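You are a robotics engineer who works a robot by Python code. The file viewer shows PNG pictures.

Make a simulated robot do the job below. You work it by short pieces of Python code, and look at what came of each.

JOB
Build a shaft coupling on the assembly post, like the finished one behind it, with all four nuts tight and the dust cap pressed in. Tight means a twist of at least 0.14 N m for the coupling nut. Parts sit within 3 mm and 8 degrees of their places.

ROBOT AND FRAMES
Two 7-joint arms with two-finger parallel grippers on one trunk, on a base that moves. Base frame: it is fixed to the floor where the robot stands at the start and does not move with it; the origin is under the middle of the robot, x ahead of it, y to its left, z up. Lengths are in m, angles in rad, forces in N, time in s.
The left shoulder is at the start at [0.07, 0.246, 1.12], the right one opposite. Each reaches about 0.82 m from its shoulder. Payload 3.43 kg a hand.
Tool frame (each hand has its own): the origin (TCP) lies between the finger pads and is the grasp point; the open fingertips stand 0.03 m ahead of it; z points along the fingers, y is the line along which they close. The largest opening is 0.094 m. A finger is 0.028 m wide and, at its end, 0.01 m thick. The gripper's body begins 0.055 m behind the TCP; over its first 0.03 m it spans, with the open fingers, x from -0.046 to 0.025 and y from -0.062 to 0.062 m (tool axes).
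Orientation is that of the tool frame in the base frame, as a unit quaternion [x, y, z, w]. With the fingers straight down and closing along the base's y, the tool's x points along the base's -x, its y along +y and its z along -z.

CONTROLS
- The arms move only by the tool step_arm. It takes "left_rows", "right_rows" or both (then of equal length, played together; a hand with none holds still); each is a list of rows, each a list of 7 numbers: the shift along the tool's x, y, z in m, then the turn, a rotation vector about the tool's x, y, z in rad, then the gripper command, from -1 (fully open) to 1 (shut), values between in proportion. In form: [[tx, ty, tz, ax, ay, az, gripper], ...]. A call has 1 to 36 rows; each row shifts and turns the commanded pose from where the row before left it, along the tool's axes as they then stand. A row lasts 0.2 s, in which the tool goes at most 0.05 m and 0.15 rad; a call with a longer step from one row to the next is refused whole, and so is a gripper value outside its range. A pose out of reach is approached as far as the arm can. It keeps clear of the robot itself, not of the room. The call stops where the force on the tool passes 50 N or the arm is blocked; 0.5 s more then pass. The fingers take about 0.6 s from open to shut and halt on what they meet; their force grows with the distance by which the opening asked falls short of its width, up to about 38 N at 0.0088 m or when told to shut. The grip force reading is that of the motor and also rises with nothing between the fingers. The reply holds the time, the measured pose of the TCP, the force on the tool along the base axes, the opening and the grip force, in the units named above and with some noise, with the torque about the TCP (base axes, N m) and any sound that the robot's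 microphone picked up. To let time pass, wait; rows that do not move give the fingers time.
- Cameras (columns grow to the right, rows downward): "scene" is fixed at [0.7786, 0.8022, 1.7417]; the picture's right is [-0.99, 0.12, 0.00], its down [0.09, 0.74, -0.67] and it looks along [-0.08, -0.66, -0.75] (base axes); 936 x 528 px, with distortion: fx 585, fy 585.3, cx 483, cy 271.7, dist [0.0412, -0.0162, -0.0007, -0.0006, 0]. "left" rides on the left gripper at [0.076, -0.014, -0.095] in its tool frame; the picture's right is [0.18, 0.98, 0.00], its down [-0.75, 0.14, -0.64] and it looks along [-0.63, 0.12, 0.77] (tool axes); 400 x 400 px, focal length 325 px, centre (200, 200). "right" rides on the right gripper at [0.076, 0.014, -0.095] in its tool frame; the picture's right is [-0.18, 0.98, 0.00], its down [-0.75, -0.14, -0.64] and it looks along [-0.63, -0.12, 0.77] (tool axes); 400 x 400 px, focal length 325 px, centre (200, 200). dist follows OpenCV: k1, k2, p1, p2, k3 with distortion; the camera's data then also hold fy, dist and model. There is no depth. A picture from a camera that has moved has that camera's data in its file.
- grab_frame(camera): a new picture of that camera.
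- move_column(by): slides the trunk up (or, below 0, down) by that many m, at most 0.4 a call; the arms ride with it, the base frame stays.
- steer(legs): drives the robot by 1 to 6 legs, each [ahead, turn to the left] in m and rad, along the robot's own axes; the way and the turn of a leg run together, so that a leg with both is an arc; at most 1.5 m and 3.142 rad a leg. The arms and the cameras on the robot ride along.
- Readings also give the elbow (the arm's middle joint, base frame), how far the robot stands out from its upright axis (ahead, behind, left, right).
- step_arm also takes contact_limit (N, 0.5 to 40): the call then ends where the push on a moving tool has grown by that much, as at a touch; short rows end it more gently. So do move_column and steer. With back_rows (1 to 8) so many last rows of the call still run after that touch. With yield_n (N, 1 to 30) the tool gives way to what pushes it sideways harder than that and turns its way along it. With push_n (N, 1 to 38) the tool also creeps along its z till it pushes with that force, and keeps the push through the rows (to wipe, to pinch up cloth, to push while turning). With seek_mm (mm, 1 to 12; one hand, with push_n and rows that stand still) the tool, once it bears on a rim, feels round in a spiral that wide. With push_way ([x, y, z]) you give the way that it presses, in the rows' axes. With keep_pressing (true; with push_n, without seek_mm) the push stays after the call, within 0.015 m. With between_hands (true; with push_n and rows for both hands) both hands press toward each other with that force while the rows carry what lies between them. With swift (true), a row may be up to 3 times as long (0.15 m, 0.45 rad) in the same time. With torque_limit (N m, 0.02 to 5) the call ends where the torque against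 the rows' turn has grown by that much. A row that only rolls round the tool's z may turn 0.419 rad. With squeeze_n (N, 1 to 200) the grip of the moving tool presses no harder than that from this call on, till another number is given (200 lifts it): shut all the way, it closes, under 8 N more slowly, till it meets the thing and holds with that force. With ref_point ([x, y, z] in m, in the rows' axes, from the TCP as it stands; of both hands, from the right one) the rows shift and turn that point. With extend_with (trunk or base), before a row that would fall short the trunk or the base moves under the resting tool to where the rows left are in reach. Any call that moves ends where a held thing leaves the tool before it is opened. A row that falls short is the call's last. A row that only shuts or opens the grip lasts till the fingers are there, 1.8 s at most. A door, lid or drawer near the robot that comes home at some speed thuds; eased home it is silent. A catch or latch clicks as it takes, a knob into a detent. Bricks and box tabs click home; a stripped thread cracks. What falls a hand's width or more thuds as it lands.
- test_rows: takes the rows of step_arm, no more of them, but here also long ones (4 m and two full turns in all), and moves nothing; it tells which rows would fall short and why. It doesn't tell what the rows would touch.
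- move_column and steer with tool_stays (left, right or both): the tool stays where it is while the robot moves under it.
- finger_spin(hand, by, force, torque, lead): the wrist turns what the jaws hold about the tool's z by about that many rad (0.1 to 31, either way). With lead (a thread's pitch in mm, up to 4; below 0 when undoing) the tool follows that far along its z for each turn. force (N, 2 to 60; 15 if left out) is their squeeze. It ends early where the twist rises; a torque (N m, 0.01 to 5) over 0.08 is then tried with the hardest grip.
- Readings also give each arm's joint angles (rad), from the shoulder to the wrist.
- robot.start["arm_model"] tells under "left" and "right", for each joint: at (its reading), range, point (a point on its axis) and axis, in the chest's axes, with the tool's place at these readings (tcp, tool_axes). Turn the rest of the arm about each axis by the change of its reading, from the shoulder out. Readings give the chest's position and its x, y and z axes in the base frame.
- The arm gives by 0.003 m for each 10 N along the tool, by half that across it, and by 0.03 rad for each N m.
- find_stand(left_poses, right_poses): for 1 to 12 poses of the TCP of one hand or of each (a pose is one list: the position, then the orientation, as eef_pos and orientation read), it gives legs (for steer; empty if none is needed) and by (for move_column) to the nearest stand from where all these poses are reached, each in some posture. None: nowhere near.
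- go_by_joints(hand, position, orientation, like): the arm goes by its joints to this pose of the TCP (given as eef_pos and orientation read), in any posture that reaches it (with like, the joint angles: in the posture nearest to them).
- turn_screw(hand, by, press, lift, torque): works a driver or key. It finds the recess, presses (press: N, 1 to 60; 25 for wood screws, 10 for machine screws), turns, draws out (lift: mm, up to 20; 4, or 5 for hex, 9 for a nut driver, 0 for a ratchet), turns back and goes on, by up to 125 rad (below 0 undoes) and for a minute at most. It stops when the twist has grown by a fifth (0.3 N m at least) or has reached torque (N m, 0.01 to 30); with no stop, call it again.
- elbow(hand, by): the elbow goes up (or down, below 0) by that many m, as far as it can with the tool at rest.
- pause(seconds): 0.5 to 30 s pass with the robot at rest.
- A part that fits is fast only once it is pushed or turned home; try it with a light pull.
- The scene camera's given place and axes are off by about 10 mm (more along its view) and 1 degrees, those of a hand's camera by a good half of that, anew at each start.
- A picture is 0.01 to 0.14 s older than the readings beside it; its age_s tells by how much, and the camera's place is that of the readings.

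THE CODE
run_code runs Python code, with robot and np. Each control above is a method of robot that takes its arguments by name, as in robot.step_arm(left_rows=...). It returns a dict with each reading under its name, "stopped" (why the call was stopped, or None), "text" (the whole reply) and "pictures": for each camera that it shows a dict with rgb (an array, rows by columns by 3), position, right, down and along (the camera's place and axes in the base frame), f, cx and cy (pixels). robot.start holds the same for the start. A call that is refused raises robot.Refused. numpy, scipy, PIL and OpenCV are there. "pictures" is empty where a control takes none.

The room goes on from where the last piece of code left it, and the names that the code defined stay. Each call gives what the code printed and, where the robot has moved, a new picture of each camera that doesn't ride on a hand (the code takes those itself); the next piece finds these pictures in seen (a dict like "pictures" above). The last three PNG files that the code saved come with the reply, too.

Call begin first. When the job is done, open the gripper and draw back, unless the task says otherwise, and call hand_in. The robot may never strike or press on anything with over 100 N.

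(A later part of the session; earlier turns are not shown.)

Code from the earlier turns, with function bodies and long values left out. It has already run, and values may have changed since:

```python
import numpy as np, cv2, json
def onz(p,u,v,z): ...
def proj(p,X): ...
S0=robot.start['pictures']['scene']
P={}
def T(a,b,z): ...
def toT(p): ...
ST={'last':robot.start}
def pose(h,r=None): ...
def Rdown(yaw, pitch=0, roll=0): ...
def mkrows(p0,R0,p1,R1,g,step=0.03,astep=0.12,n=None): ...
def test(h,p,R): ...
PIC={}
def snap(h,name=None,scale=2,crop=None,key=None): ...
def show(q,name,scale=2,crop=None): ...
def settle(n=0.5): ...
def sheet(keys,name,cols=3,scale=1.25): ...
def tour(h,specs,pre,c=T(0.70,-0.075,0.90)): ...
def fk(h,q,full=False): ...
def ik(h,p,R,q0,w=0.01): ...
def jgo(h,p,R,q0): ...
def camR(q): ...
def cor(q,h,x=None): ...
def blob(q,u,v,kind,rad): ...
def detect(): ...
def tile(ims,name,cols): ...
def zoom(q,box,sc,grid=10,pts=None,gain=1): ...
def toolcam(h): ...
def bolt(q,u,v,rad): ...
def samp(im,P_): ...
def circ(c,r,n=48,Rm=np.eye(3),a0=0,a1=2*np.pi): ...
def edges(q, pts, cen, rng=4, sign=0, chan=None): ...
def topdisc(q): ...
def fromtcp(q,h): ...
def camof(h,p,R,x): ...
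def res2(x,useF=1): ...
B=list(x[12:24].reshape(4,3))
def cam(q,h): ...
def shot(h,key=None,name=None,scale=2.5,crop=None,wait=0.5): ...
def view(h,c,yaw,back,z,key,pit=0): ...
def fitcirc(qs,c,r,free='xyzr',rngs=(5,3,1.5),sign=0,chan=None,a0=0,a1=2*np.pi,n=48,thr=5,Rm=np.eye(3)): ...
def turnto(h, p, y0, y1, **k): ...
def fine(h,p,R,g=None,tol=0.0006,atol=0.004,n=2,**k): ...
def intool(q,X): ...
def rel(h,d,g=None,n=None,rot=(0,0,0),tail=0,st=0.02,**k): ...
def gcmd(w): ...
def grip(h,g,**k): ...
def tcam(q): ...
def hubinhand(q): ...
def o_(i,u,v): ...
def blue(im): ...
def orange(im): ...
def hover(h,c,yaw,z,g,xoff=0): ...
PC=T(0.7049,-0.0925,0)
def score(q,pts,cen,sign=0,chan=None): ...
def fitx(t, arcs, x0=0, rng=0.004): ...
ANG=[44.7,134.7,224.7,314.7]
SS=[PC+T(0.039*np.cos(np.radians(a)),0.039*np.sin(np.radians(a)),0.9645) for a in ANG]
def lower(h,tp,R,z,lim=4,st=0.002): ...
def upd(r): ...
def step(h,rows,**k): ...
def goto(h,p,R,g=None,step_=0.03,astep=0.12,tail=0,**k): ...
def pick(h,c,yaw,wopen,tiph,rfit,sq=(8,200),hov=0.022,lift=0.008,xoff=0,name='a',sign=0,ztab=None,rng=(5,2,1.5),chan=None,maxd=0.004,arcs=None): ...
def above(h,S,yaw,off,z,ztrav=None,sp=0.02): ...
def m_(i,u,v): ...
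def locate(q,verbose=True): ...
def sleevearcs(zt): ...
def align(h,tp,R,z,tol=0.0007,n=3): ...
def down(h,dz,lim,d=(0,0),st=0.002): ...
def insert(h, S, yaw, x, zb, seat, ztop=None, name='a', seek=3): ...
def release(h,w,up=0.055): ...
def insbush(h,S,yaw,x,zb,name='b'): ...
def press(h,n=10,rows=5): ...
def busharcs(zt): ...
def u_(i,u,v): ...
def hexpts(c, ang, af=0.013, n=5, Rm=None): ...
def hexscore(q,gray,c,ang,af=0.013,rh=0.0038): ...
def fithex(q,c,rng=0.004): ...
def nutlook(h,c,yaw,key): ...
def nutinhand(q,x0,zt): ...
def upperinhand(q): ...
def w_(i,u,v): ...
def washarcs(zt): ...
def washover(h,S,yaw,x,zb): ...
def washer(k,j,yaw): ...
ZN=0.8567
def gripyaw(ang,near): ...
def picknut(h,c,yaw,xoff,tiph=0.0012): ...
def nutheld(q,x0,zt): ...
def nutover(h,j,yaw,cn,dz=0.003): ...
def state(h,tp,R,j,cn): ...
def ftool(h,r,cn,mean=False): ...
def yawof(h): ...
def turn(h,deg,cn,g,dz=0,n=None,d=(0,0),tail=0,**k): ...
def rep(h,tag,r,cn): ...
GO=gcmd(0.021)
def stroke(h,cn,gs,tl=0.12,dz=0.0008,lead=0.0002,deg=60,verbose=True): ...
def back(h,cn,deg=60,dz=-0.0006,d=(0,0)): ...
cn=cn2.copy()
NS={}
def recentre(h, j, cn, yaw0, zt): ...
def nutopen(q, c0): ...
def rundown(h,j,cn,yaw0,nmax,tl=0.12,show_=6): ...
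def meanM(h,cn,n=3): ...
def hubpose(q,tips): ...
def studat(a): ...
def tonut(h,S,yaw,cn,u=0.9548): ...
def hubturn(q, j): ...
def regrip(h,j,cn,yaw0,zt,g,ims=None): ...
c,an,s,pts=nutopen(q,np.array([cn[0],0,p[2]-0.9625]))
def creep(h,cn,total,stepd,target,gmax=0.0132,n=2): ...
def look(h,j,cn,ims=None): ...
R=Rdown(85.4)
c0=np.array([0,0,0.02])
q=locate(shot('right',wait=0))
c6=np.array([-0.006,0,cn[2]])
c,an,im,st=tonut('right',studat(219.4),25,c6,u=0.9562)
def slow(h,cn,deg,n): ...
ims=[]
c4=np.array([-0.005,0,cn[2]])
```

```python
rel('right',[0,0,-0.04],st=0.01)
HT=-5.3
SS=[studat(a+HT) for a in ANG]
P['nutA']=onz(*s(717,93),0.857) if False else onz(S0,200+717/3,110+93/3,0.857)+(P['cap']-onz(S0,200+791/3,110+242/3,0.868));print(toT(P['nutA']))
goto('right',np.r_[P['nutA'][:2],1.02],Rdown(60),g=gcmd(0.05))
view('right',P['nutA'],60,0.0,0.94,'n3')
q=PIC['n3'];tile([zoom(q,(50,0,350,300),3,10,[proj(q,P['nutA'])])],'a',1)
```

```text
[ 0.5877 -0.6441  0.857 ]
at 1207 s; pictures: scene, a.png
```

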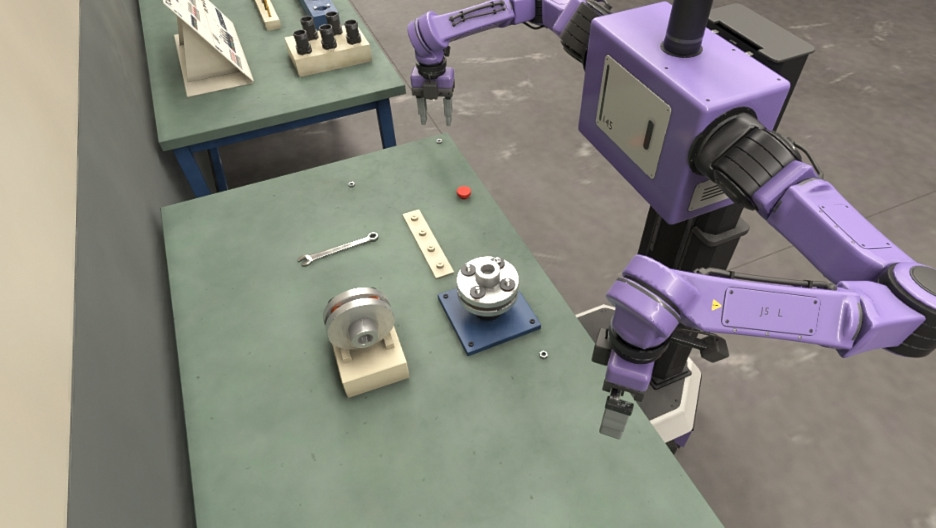

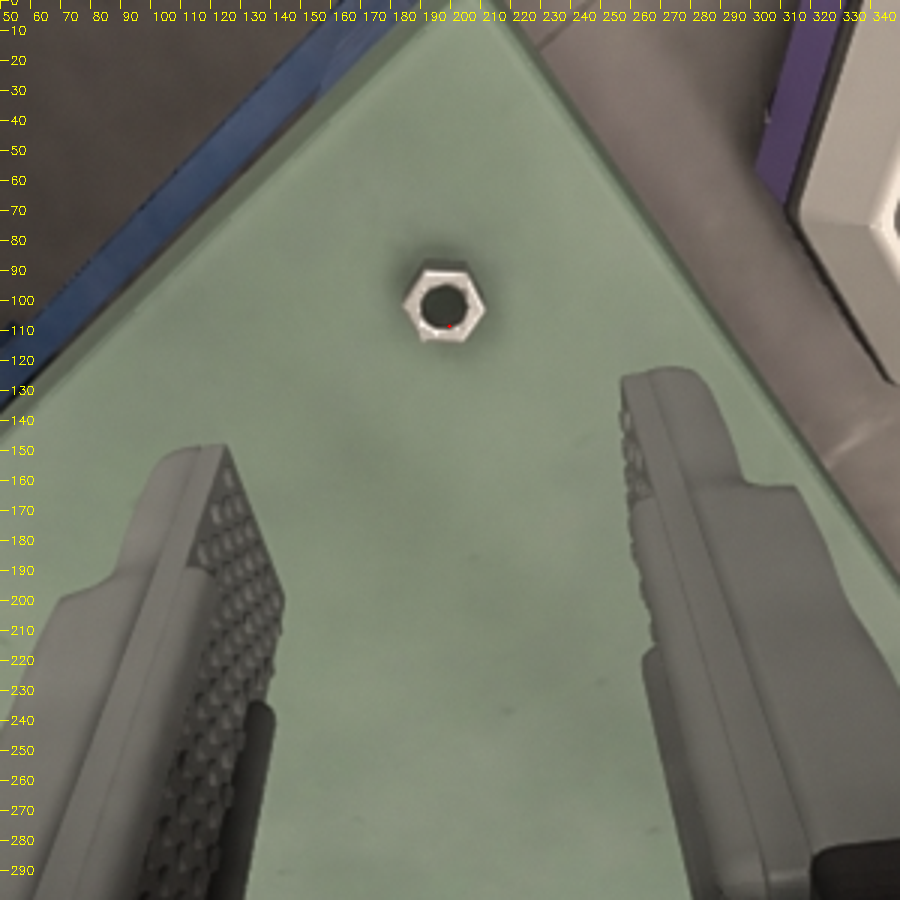

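```python
P['nutA']=onz(q,198,101.7,ZN)
cc,ang,i1=nutlook('right',P['nutA'],60,'n1')
x0,x1,ims=picknut('right',cc,gripyaw(ang,70),-0.0075)
cnA,im=nutheld(PIC['held'],x0,0.0238)
goto('right',np.r_[pose('right')[0][:2],1.02],pose('right')[1],step_=0.012)
goto('right',T(0.70,-0.3,1.02),Rdown(110),step_=0.02)
tp,R,q=nutover('right',3,129.4+28,cnA,0.008)
tile([im,zoom(q,(50,0,350,300),1.87,0,[proj(q,SS),proj(q,B)]),zoom(q,(150,110,250,210),5.6,10,[proj(q,circ(SS[3],0.003,12)),proj(q,circ(np.r_[SS[3][:2],0.9555],0.004,16))],gain=1.3)],'a',3)
```

```text
nut [ 0.5871 -0.646   0.8567] flat normal 47.8 score 17.1
seen [ 0.586  -0.6477  0.8567] 47.076138891157136 18.576412862069372
down: z 0.8801 stop True F [0.18, 0.13, 0.33] gap 0.0284
right t 1215.5 T [ 0.5837 -0.654   0.8819] z [ 0.0028  0.0001 -1.    ] yaw 78.2 F [-0.4, 0.0, -0.3] M [0.01, 0.03, 0.0] gap 0.0284 gf 0.0 stop None
right t 1218.2 T [ 0.5837 -0.6539  0.8816] z [ 0.0028  0.0001 -1.    ] yaw 78.2 F [0.1, 1.1, 0.2] M [-0.02, 0.03, -0.01] gap 0.0122 gf 33.2 stop None
right t 1219.5 T [ 0.584  -0.6548  0.8889] z [ 0.0028  0.0001 -1.    ] yaw 78.2 F [-0.5, 0.6, 1.0] M [0.01, 0.0, -0.02] gap 0.0122 gf 33.4 stop None
before closing [-0.0066 -0.0007  0.0235] 33.034410261366304 18.90564525298811
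nut x each [-6.4 -6.7] all -6.6
nut in hand [-6.8  0.3 23.8] 11.4
align [-3.4  0.   1.5] tilt [2. 0.]
align [-0.3 -0.5  0.2] tilt [2. 0.]
align [-0.5 -0.5 -0.2] tilt [0. 2.]
align [ 0.1 -0.1  0.6] tilt [1. 2.]
at 1234 s; pictures: scene, a.png
```

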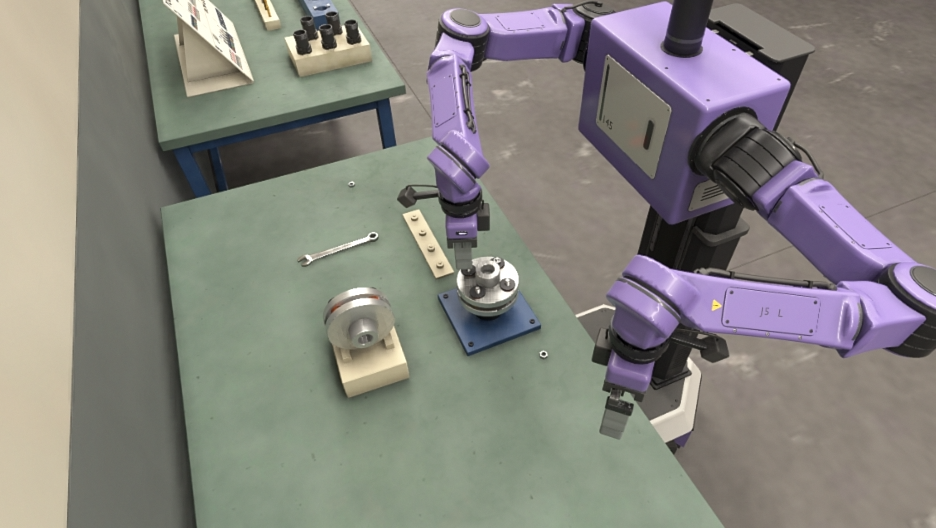

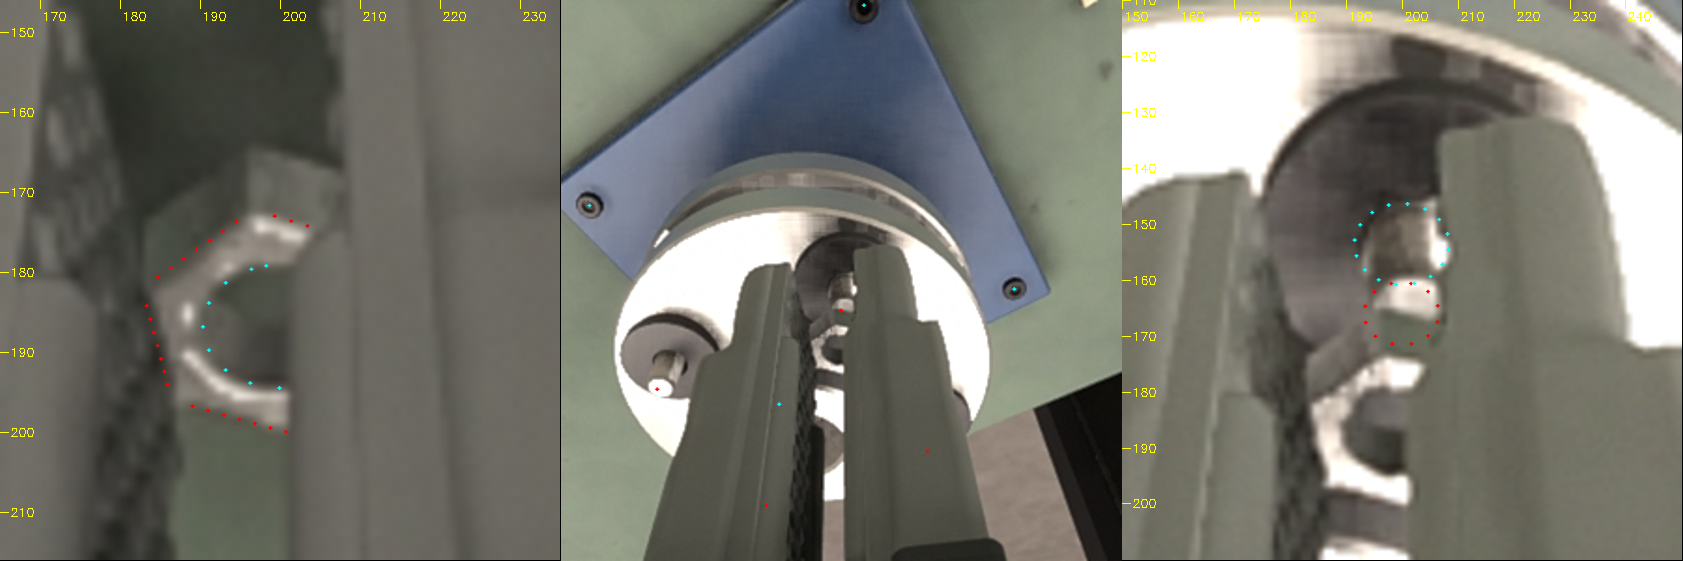

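```python
def startnut(h,j,cn_,d=(0,0)):
    z,st=down(h,0.016,2.5,st=0.001,d=d)
    q=state(h,tp,R,j,cn_);box=(160,115,240,195) if h=='left' else (160,130,240,210)
    ims=[zoom(q,box,7,10,[proj(q,circ(SS[j],0.003,12))],gain=1.3)]
    depth=0.966-(q['tcp'][0][2]-cn_[2]-0.0067)
    if depth>0.0035:
        r=turn(h,58,cn_,1,n=10,push_n=4,torque_limit=0.15);rep(h,'stroke',r,cn_);q=state(h,tp,R,j,cn_);ims.append(zoom(q,box,7,10,gain=1.3))
    tile(ims,'a',2);return depth>0.0035
ok=startnut('right',3,cnA,(0,0.0005))
```

```text
down: z 0.9980 stop True F [-0.17, -0.37, 0.17] gap 0.0122
nut underside below tip -0.9 stud-nut (tool) [-0.2  0.8] tilt [1. 0.]
at 1237 s; pictures: scene, a.png
```

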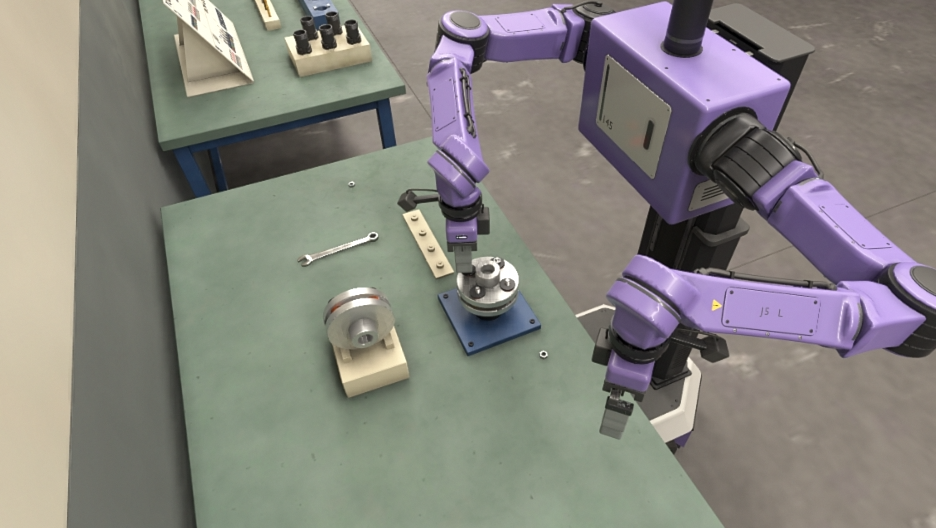

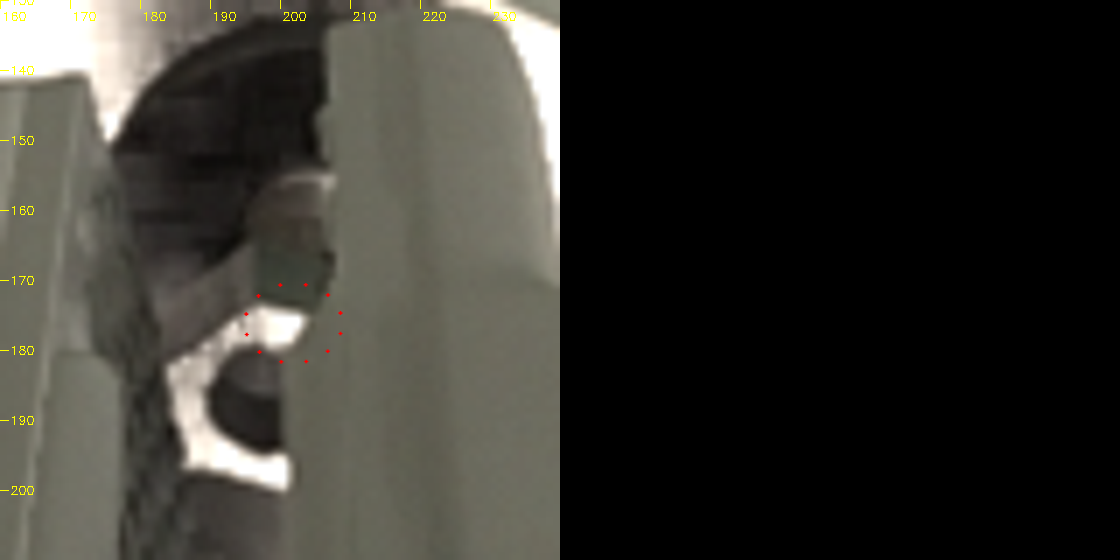

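```python
rel('right',[0,0.0013,-0.0015],n=1,tail=1)
ok=startnut('right',3,cnA)
```

```text
down: z 0.9923 stop True F [1.03, -0.86, 1.01] gap 0.0122
nut underside below tip 4.3 stud-nut (tool) [-1.3 -1.2] tilt [2. 2.]
stroke t 1243 z 0.9918 yaw 99.6 F [ 2.6  0.4 -4.3] M [-0.   -0.01 -0.02] gap 0.0122 gf 32.8 
nut underside below tip 4.7 stud-nut (tool) [-1.3 -0.4] tilt [ 0. -4.]
at 1243 s; pictures: scene, a.png
```

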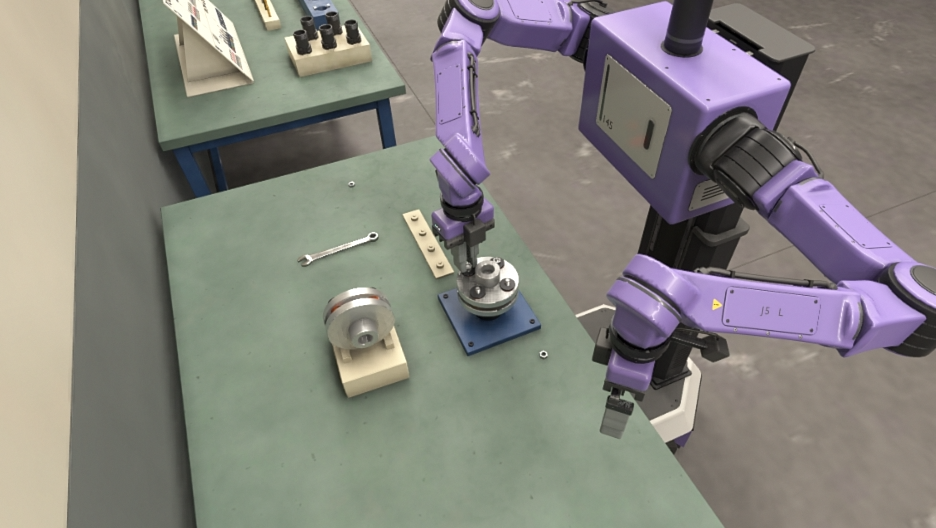

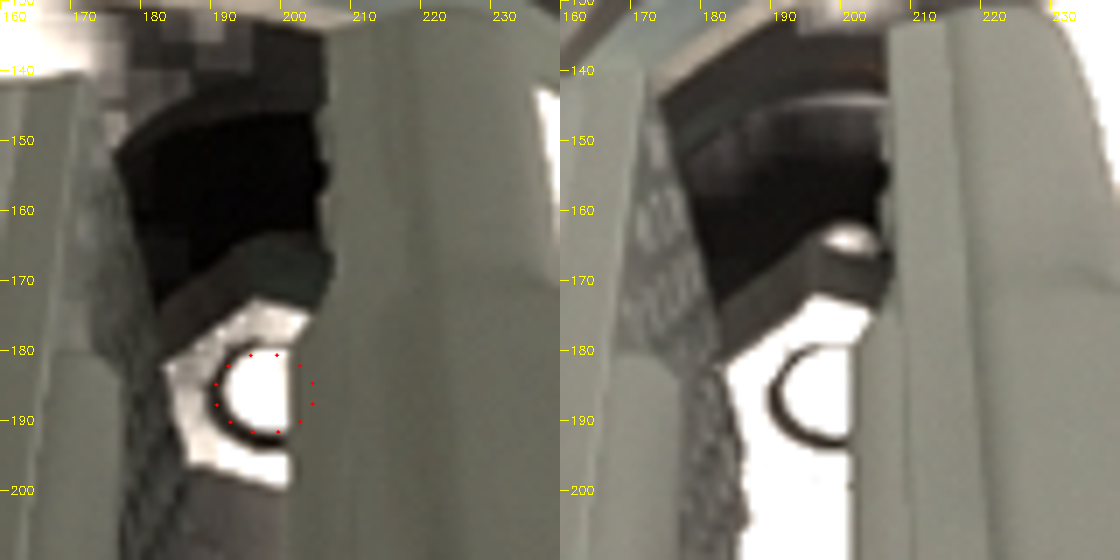

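```python
import inspect
src=inspect.getsource(rundown).replace('0.9548)','0.9560)')
exec(src)
NS[3]=1
print(yawof('right'),pose('right')[0])
r=back('right',cn,dz=0.0005);rep('right','back',r,cn)
st=rundown('right',3,cn,159.5,4)
```

```text
99.5571064671317 [0.7359 0.0892 0.9918]
back t 1246 z 0.9891 yaw 159.5 F [0.4 0.5 0.8] M [ 0.03 -0.03 -0.01] gap 0.0214 gf 0.1 
2: d [-0.6  1. ] dz -1.1 an -2 s 12 a 60 F [ 0.2  0.7 -0.6] Mz -0.01 gap 0.0127
3: d [-0.6  0.2] dz 1.1 an 0 s 12 a 60 F [-1.5  0.4 -3.6] Mz -0.02 gap 0.0122
4: d [-1.2 -1.2] dz -0.5 an 0 s 12 a 60 F [ 2.3 -0.9  0. ] Mz -0.01 gap 0.0127
5: d [0.6 0.2] dz 1.4 an 0 s 11 a 60 F [-1.5 -1.6 -3.7] Mz -0.02 gap 0.0124
at 1273 s; pictures: scene, a.png
```

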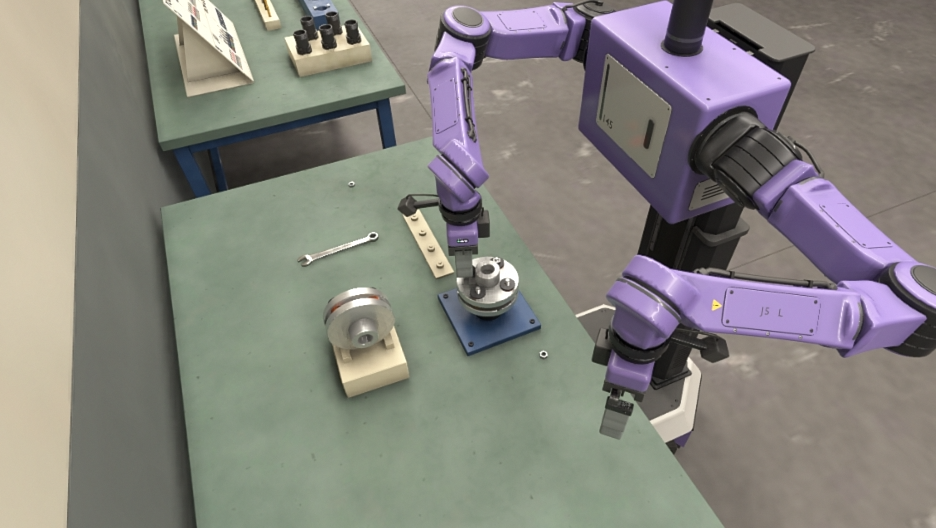

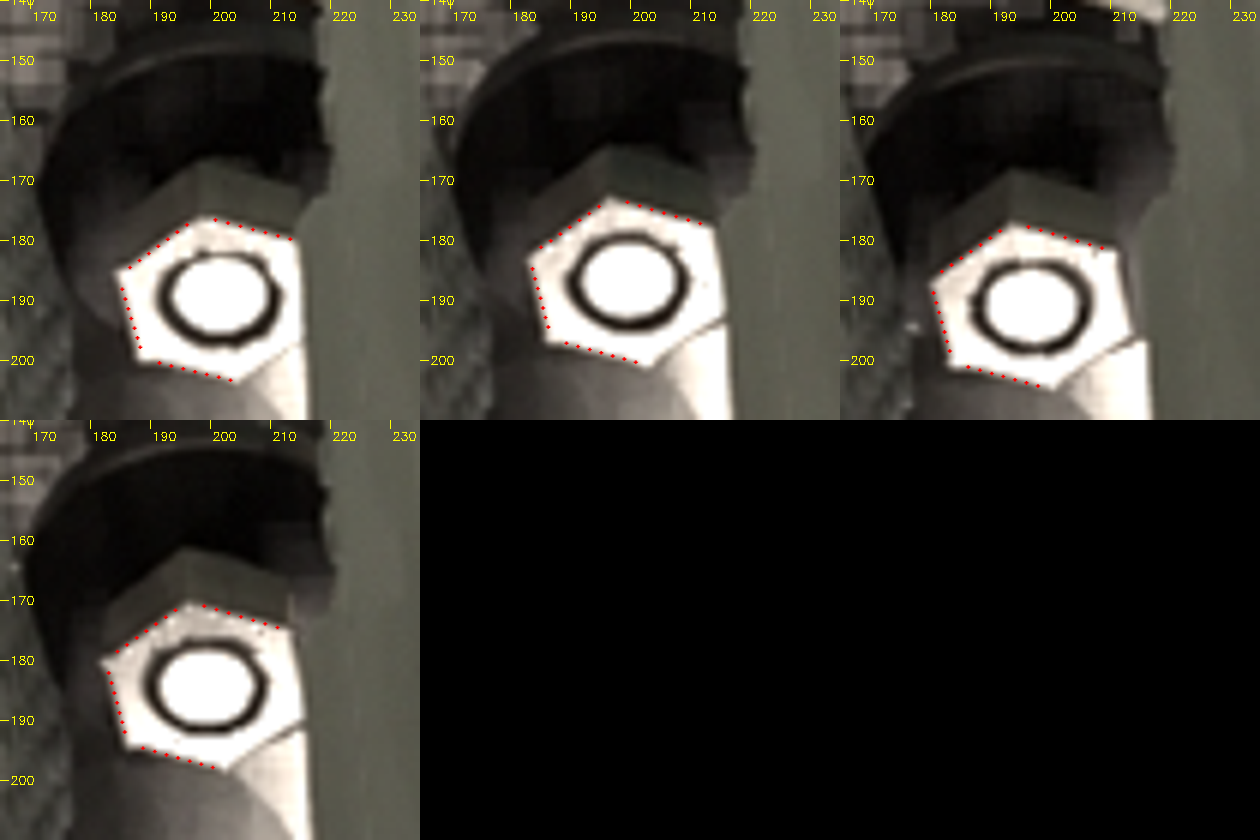

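```python
st=rundown('right',3,cn,159.5,10);print(st,NS)
```

```text
6: d [0.4 0.4] dz -0.1 an 0 s 12 a 60 F [-0.5 -1.2 -3. ] Mz -0.04 gap 0.0123
7: d [0.4 0.6] dz 0.7 an 0 s 12 a 60 F [ 0.7 -1.8 -0.2] Mz -0.01 gap 0.0125
8: d [0.4 0.4] dz 0.4 an 0 s 11 a 60 F [ 1.2  0.6 -1. ] Mz -0.01 gap 0.0125
9: d [0.  0.4] dz 0.2 an 0 s 12 a 60 F [-0.1 -1.2 -0.3] Mz -0.04 gap 0.0126
10: d [0. 1.] dz -0.3 an 0 s 12 a 60 F [ 0.3 -0.4 -0.5] Mz 0.02 gap 0.0125
11: d [0.2 0.2] dz 1.2 an 0 s 12 a 60 F [-0.6 -0.9 -0.8] Mz -0.05 gap 0.0124
12: d [ 0.2 -0.2] dz 1.5 an 0 s 12 a 60 F [ 0.  -0.   0.5] Mz 0.05 gap 0.0122
13: d [0. 1.] dz 1.3 an 0 s 12 a 60 F [-0.8 -2.3 -3.1] Mz 0.00 gap 0.0125
14: d [0.6 0.2] dz -0.5 an 0 s 12 a 60 F [-2.7 -1.2 -0.6] Mz -0.01 gap 0.0122
15: d [ 0.4 -0.4] dz -0.2 an 0 s 12 a 60 F [-0.1 -0.7 -0.5] Mz 0.02 gap 0.0123
False {2: np.float64(26.04017725602669), 3: np.float64(15.044072192621133)}
at 1335 s; pictures: scene, a.png
```

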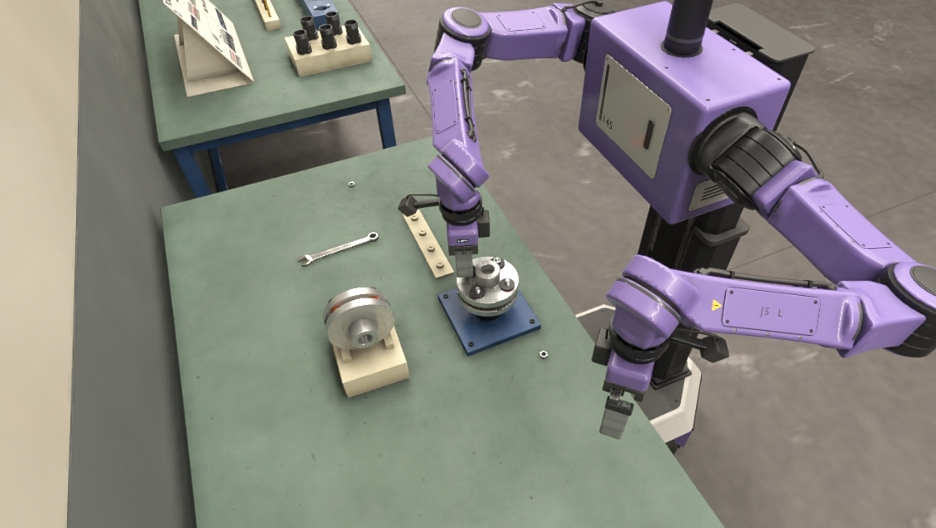

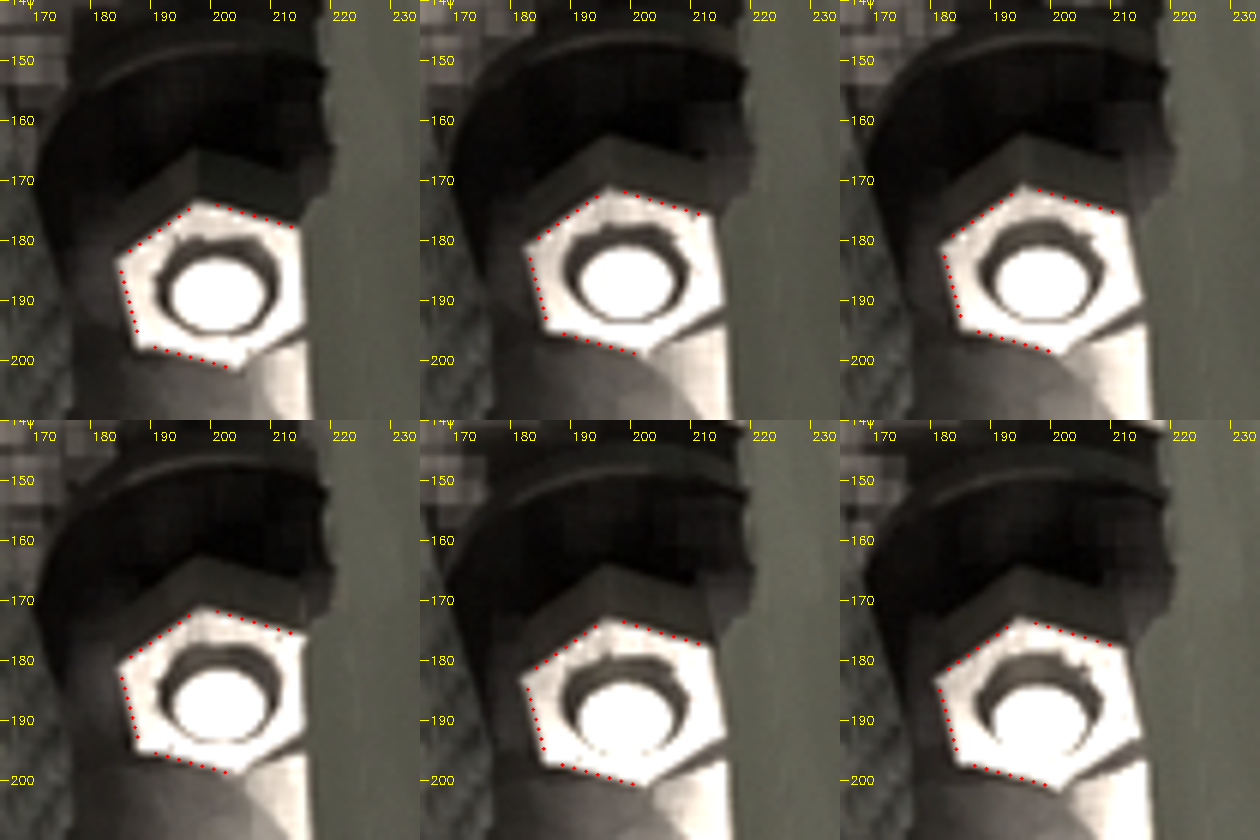

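```python
st=rundown('right',3,cn,159.5,11);print(st,NS,yawof('right'))
```

```text
16: d [ 0.4 -0.6] dz 0.6 an 0 s 12 a 61 F [-0.9 -1.4 -3.4] Mz -0.01 gap 0.0125
17: d [-0.6  0.4] dz 1.3 an 0 s 13 a 60 F [ 0.2 -2.1 -1.2] Mz -0.04 gap 0.0124
18: d [-0.2 -0.6] dz -0.4 an 0 s 12 a 60 F [-2.6 -2.5 -0.7] Mz -0.01 gap 0.0125
19: d [ 0.2 -0.2] dz 0.1 an 0 s 12 a 61 F [-0.7 -1.  -3.3] Mz -0.04 gap 0.0124
20: d [ 1.2 -0.8] dz 0.7 an -2 s 12 a 60 F [-1.2 -1.7 -2.8] Mz -0.01 gap 0.0123
21: d [0.2 0.2] dz 0.1 an 0 s 12 a 60 F [ 0.5  0.4 -2.7] Mz -0.02 gap 0.0122
22: d [ 0.4 -0.4] dz 0.3 an 0 s 12 a 60 F [-0.1 -1.2 -3.6] Mz 0.01 gap 0.0122
23: d [0.6 1. ] dz -0.5 an -2 s 13 a 60 F [-1.9 -1.  -0.1] Mz 0.00 gap 0.0124
  >> stopped in row 8 (right hand): the torque grew by the amount asked; the commanded pose is now the measured one
24: d [ 0.4 -0.4] dz 0.5 an 0 s 13 a 50 F [-0.4 -0.4 -0.8] Mz 0.06 gap 0.0121
True {2: np.float64(26.04017725602669), 3: np.float64(23.92599688392001)} 109.30944262122578
at 1388 s; pictures: scene, a.png
```

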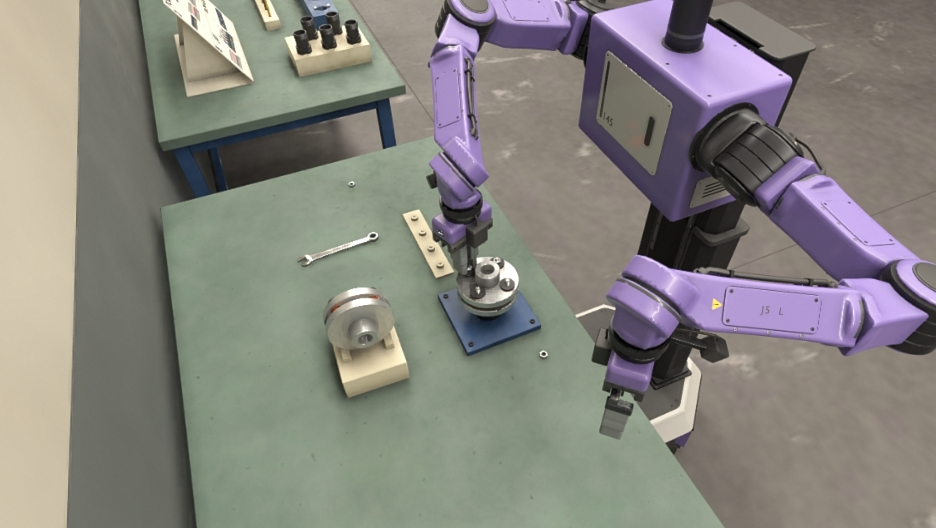

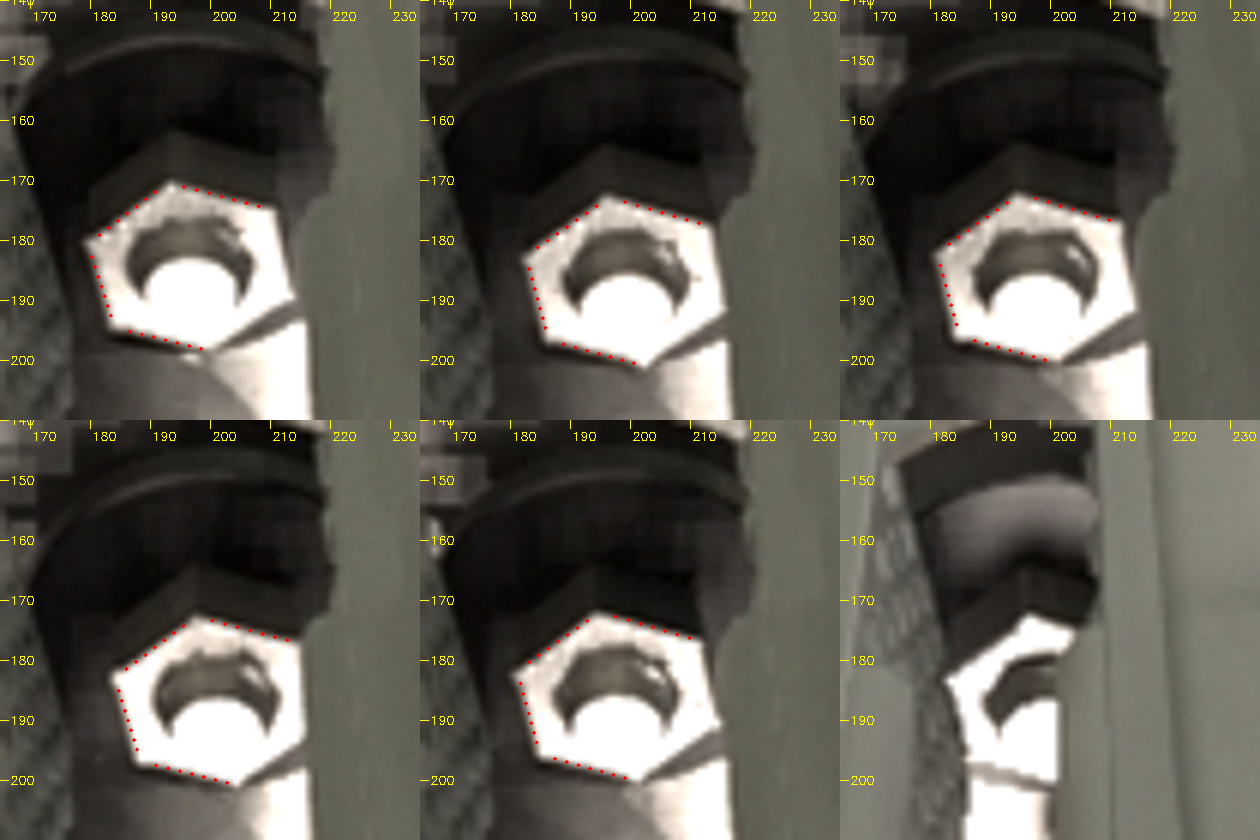

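```python
h='right';ims=[]
grip(h,1,squeeze_n=200)
print(creep(h,cn,10,5,0.2))
r=back(h,cn,deg=60,dz=-0.0003)
c_,an_,hub_=look(h,3,cn,ims);print(pose(h)[0],yawof(h))
tile(ims,'a',1)
```

```text
yaw 104.5 [ 0.5  1.5 -0.1] [ 0.011 -0.013 -0.049] first -0.08 0.0123 38.1
  yaw 99.7 [ 0.5  2.  -0. ] [ 0.036  0.012 -0.03 ] first -0.14 0.0123 37.5
(10, False)
nut [-7.3  0.2 23.8] an 0 s 13 hub -6.2 flats at yaw 159.6 rel. to hub 165.8
[0.7415 0.0958 0.9866] 159.5778588468697
at 1395 s; pictures: scene, a.png
```

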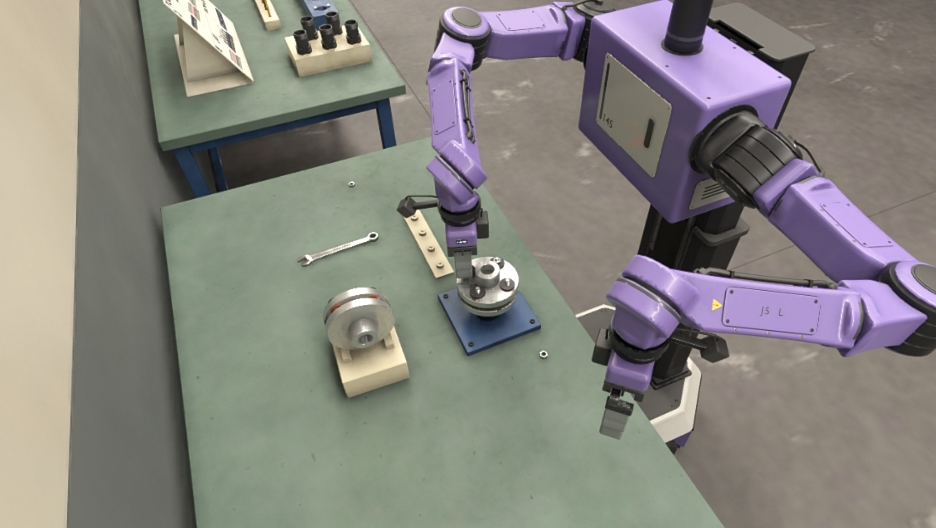

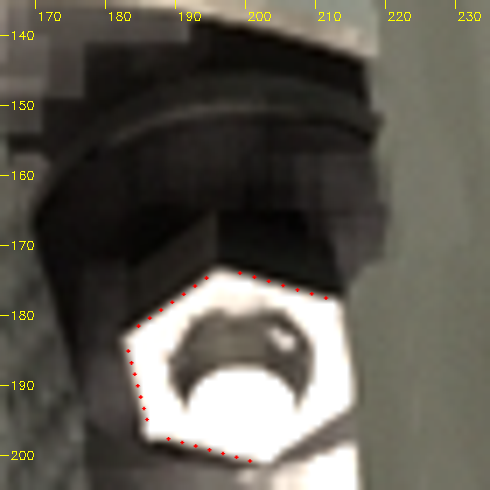

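```python
cm=np.array([-0.0055,0,0.0238])
rel(h,[-0.0018,0,-0.0003],n=1,tail=1)
ims=[];c_,an_,hub_=look(h,3,cm,ims);print(pose(h)[0])
grip(h,1,squeeze_n=200);cm=np.array([c_[0],0,0.0238])
print(creep(h,cm,60,6,0.17))
tile(ims,'a',1)
```

```text
nut [-6.1 -0.8 24.8] an -2 s 12 hub -6.2 flats at yaw 161.6 rel. to hub 167.8
[0.7392 0.095  0.9889]
  yaw 153.6 [ 0.3 -1.2 -1. ] [ 0.01   0.007 -0.037] first -0.10 0.0121 38.6
  yaw 147.6 [ 2.  -2.  -0.9] [-0.014 -0.002 -0.052] first -0.12 0.0121 38.4
  yaw 141.7 [ 2.7  0.3 -0.7] [-0.034  0.033 -0.038] first -0.17 0.0121 38.1
  yaw 135.8 [ 2.2 -2.5 -0.1] [-0.059  0.022 -0.055] first -0.20 0.0121 38.3
  yaw 129.9 [ 0.3  1.1 -0.3] [-0.091 -0.022 -0.088] first -0.16 0.0121 38.1
  yaw 123.6 [ 0.4  0.9 -0.2] [-0.036  0.029 -0.059] first -0.15 0.0121 38.2
  yaw 117.6 [-1.2 -1.8 -0.8] [-0.059  0.034 -0.096] first -0.24 0.0122 37.9
  yaw 111.7 [ 0.2 -2.6 -1. ] [-0.001  0.004 -0.066] first -0.22 0.0122 37.6
  yaw 105.7 [ 1.6 -1.9 -1. ] [-0.083 -0.034 -0.112] first -0.17 0.0122 37.9
  yaw 99.6 [ 1.5 -1.3 -0.6] [-0.024 -0.014 -0.093] first -0.18 0.0121 37.9
(60, False)
at 1417 s; pictures: scene, a.png
```

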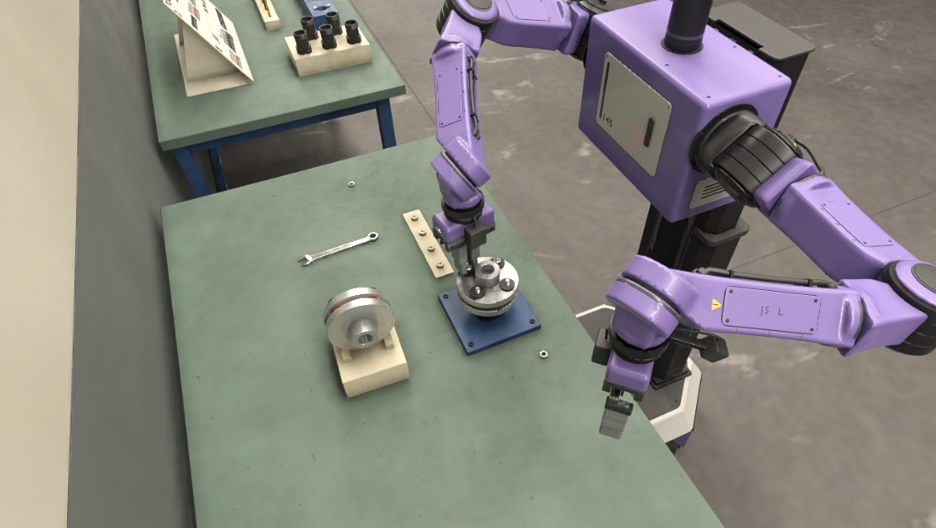

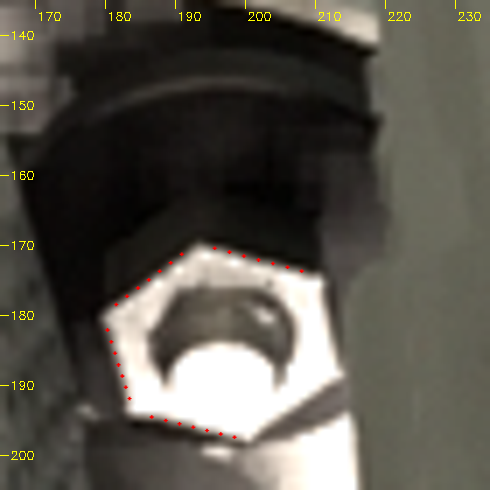

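```python
r=back(h,cm,deg=58,dz=-0.0002)
ims=[];c_,an_,hub_=look(h,3,cm,ims);print(pose(h)[0])
cm=np.array([-0.005,0,0.0238])
c_=regrip(h,3,cm,157,0.9872,1,ims);cm=np.array([c_[0],0,0.0238]);print(pose(h)[0])
grip(h,1,squeeze_n=200)
print(creep(h,cm,50,5,0.19))
tile(ims,'a',2)
```

```text
nut [-5.3  0.2 24.1] an -4 s 12 hub -6.4 flats at yaw 161.3 rel. to hub 167.7
[0.7382 0.0956 0.9873]
regrip d [0.  0.2] dz 0.1 an 2 hub turn -6.4 yaw -196.5
[0.7383 0.0972 0.9873]
  yaw 158.8 [-0.2 -1.2 -0.4] [-0.014 -0.014 -0.106] first -0.21 0.0121 37.5
  yaw 153.5 [-0.1 -1.7 -0.5] [-0.028  0.028 -0.109] first -0.24 0.0124 38.2
  yaw 148.5 [-0.  -2.  -0.9] [ 0.012  0.02  -0.085] first -0.29 0.0124 38.5
  yaw 143.6 [-0.4 -1.7 -0.6] [-0.008  0.016 -0.114] first -0.28 0.0124 38.3
  yaw 138.5 [-0.3 -1.8 -1. ] [-0.015  0.014 -0.144] first -0.30 0.0122 38.1
  yaw 133.7 [-0.5 -0.9 -0.3] [ 0.056 -0.013 -0.125] first -0.28 0.0124 37.4
  yaw 128.7 [ 0.2  1.  -0.3] [-0.02  -0.001 -0.14 ] first -0.24 0.0128 38.4
  yaw 123.6 [ 0.5  0.8 -0.3] [-0.038 -0.021 -0.086] first -0.17 0.0132 37.8
  yaw 118.7 [-1.  -0.6 -0. ] [ 0.055  0.001 -0.118] first -0.27 0.0132 38.0
  yaw 113.6 [ 0.6  0.3 -0.3] [-0.012  0.009 -0.103] first -0.18 0.0136 38.1
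(50, False)
at 1441 s; pictures: scene, a.png
```

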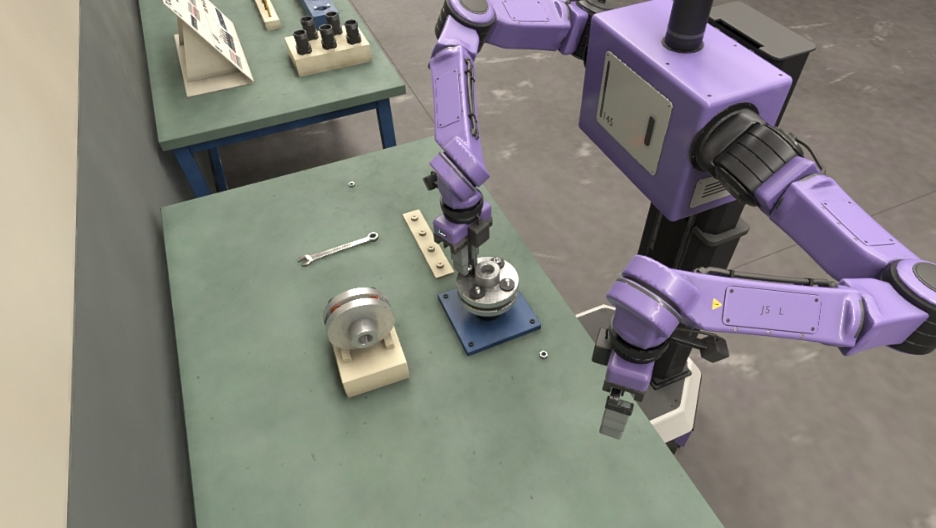

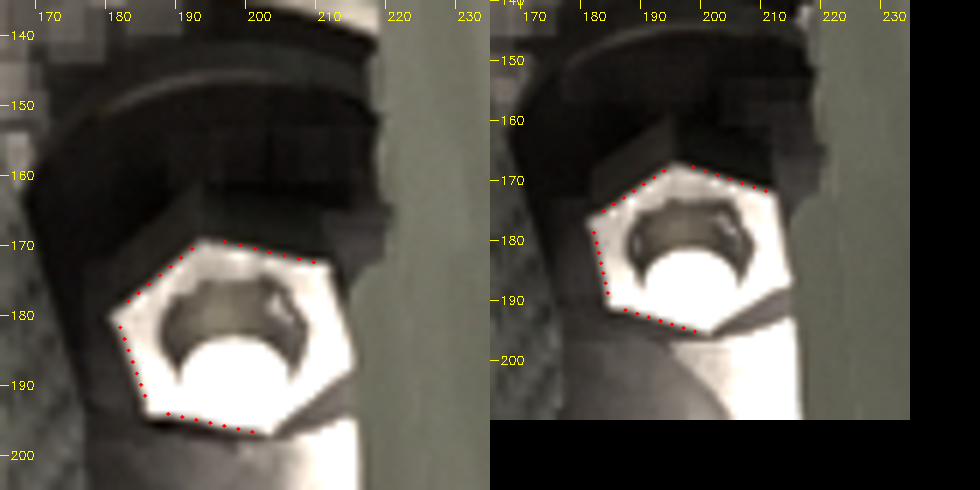

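```python
r=back(h,cm,deg=20,dz=0)
ims=[];c_,an_,hub_=look(h,3,cm,ims);print(pose(h)[0])
tile(ims,'a',2)
```

```text
nut [-4.4  0.  24.9] an 0 s 12 hub -7.5 flats at yaw 133.4 rel. to hub 140.8
[0.7374 0.093  0.9872]
at 1444 s; pictures: scene, a.png
```

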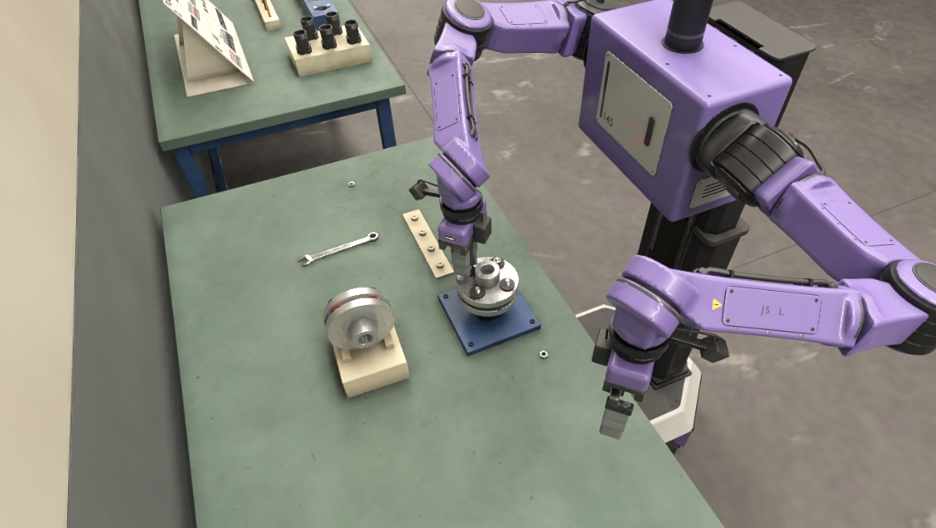

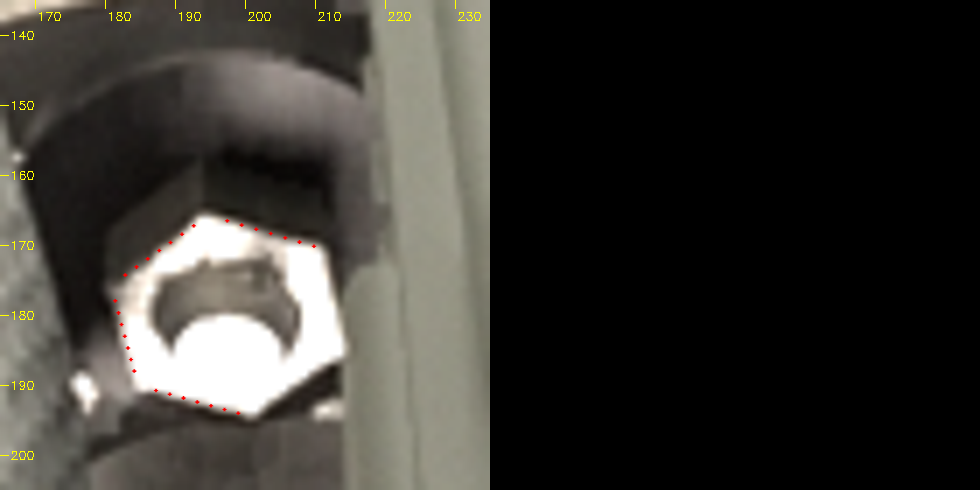

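```python
cm=np.array([-0.0015,0,0.0238])
rel(h,[-0.0027,0,0.0004],n=2,tail=1)
ims=[];c_=regrip(h,3,cm,133,0.9866,1,ims);cm=np.array([c_[0],0,0.0238]);print(pose(h)[0])
grip(h,1,squeeze_n=200);print('zero',meanM(h,cm,3))
for i in range(5):
    m,m1,g=slow(h,cm,3.5,4)
    if g>0.0131: break
tile(ims,'a',2)
```

```text
regrip d [-1.2 -0.4] dz -0.0 an 0 hub turn -7.3 yaw 133.2
[0.7363 0.0945 0.9865]
zero (array([ 0.3593, -1.771 , -0.7277]), array([ 0.0598,  0.0465, -0.0416]))
  yaw 130.0 [-1.2 -2.3 -0.8] [-0.027 -0.005 -0.126] first -0.28 0.0119
  yaw 126.4 [-1.1 -1.3  0. ] [-0.003 -0.04  -0.14 ] first -0.15 0.012
  yaw 123.0 [-1.6 -1.1 -0.1] [ 0.012 -0.006 -0.156] first -0.27 0.0124
  yaw 119.5 [-2.9  1.4  0. ] [ 0.016  0.019 -0.143] first -0.30 0.0125
  yaw 116.1 [-1.5 -1.7 -0.5] [ 0.01   0.002 -0.158] first -0.21 0.0124
at 1461 s; pictures: scene, a.png
```

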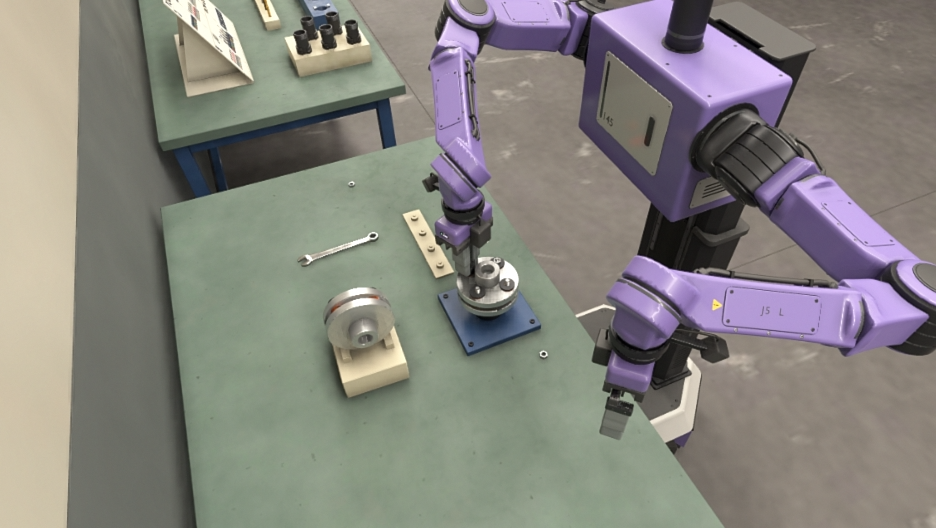

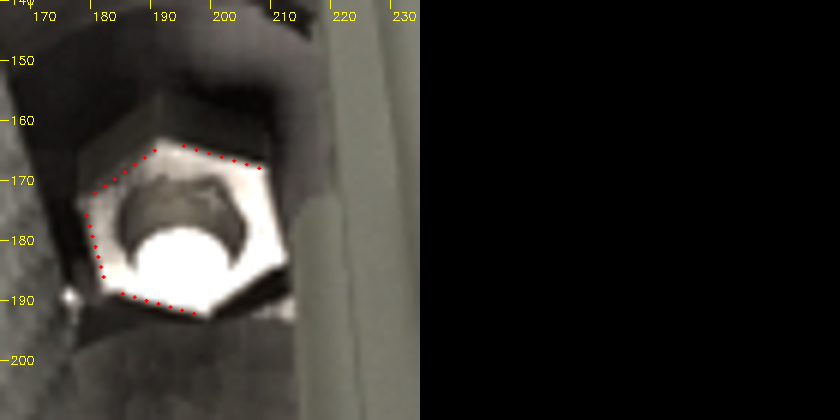

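```python
r=back(h,cm,deg=10,dz=0)
ims=[];c_,an_,hub_=look(h,3,cm,ims);print(pose(h)[0]);print('open zero',meanM(h,cm,6))
tile(ims,'a',2)
```

```text
nut [-2.9  0.4 24.2] an 4 s 13 hub -6.6 flats at yaw 121.7 rel. to hub 128.3
[0.7348 0.0959 0.9873]
open zero (array([-0.1178, -0.0151,  0.0456]), array([-0.0069, -0.0109, -0.0184]))
at 1468 s; pictures: scene, a.png
```

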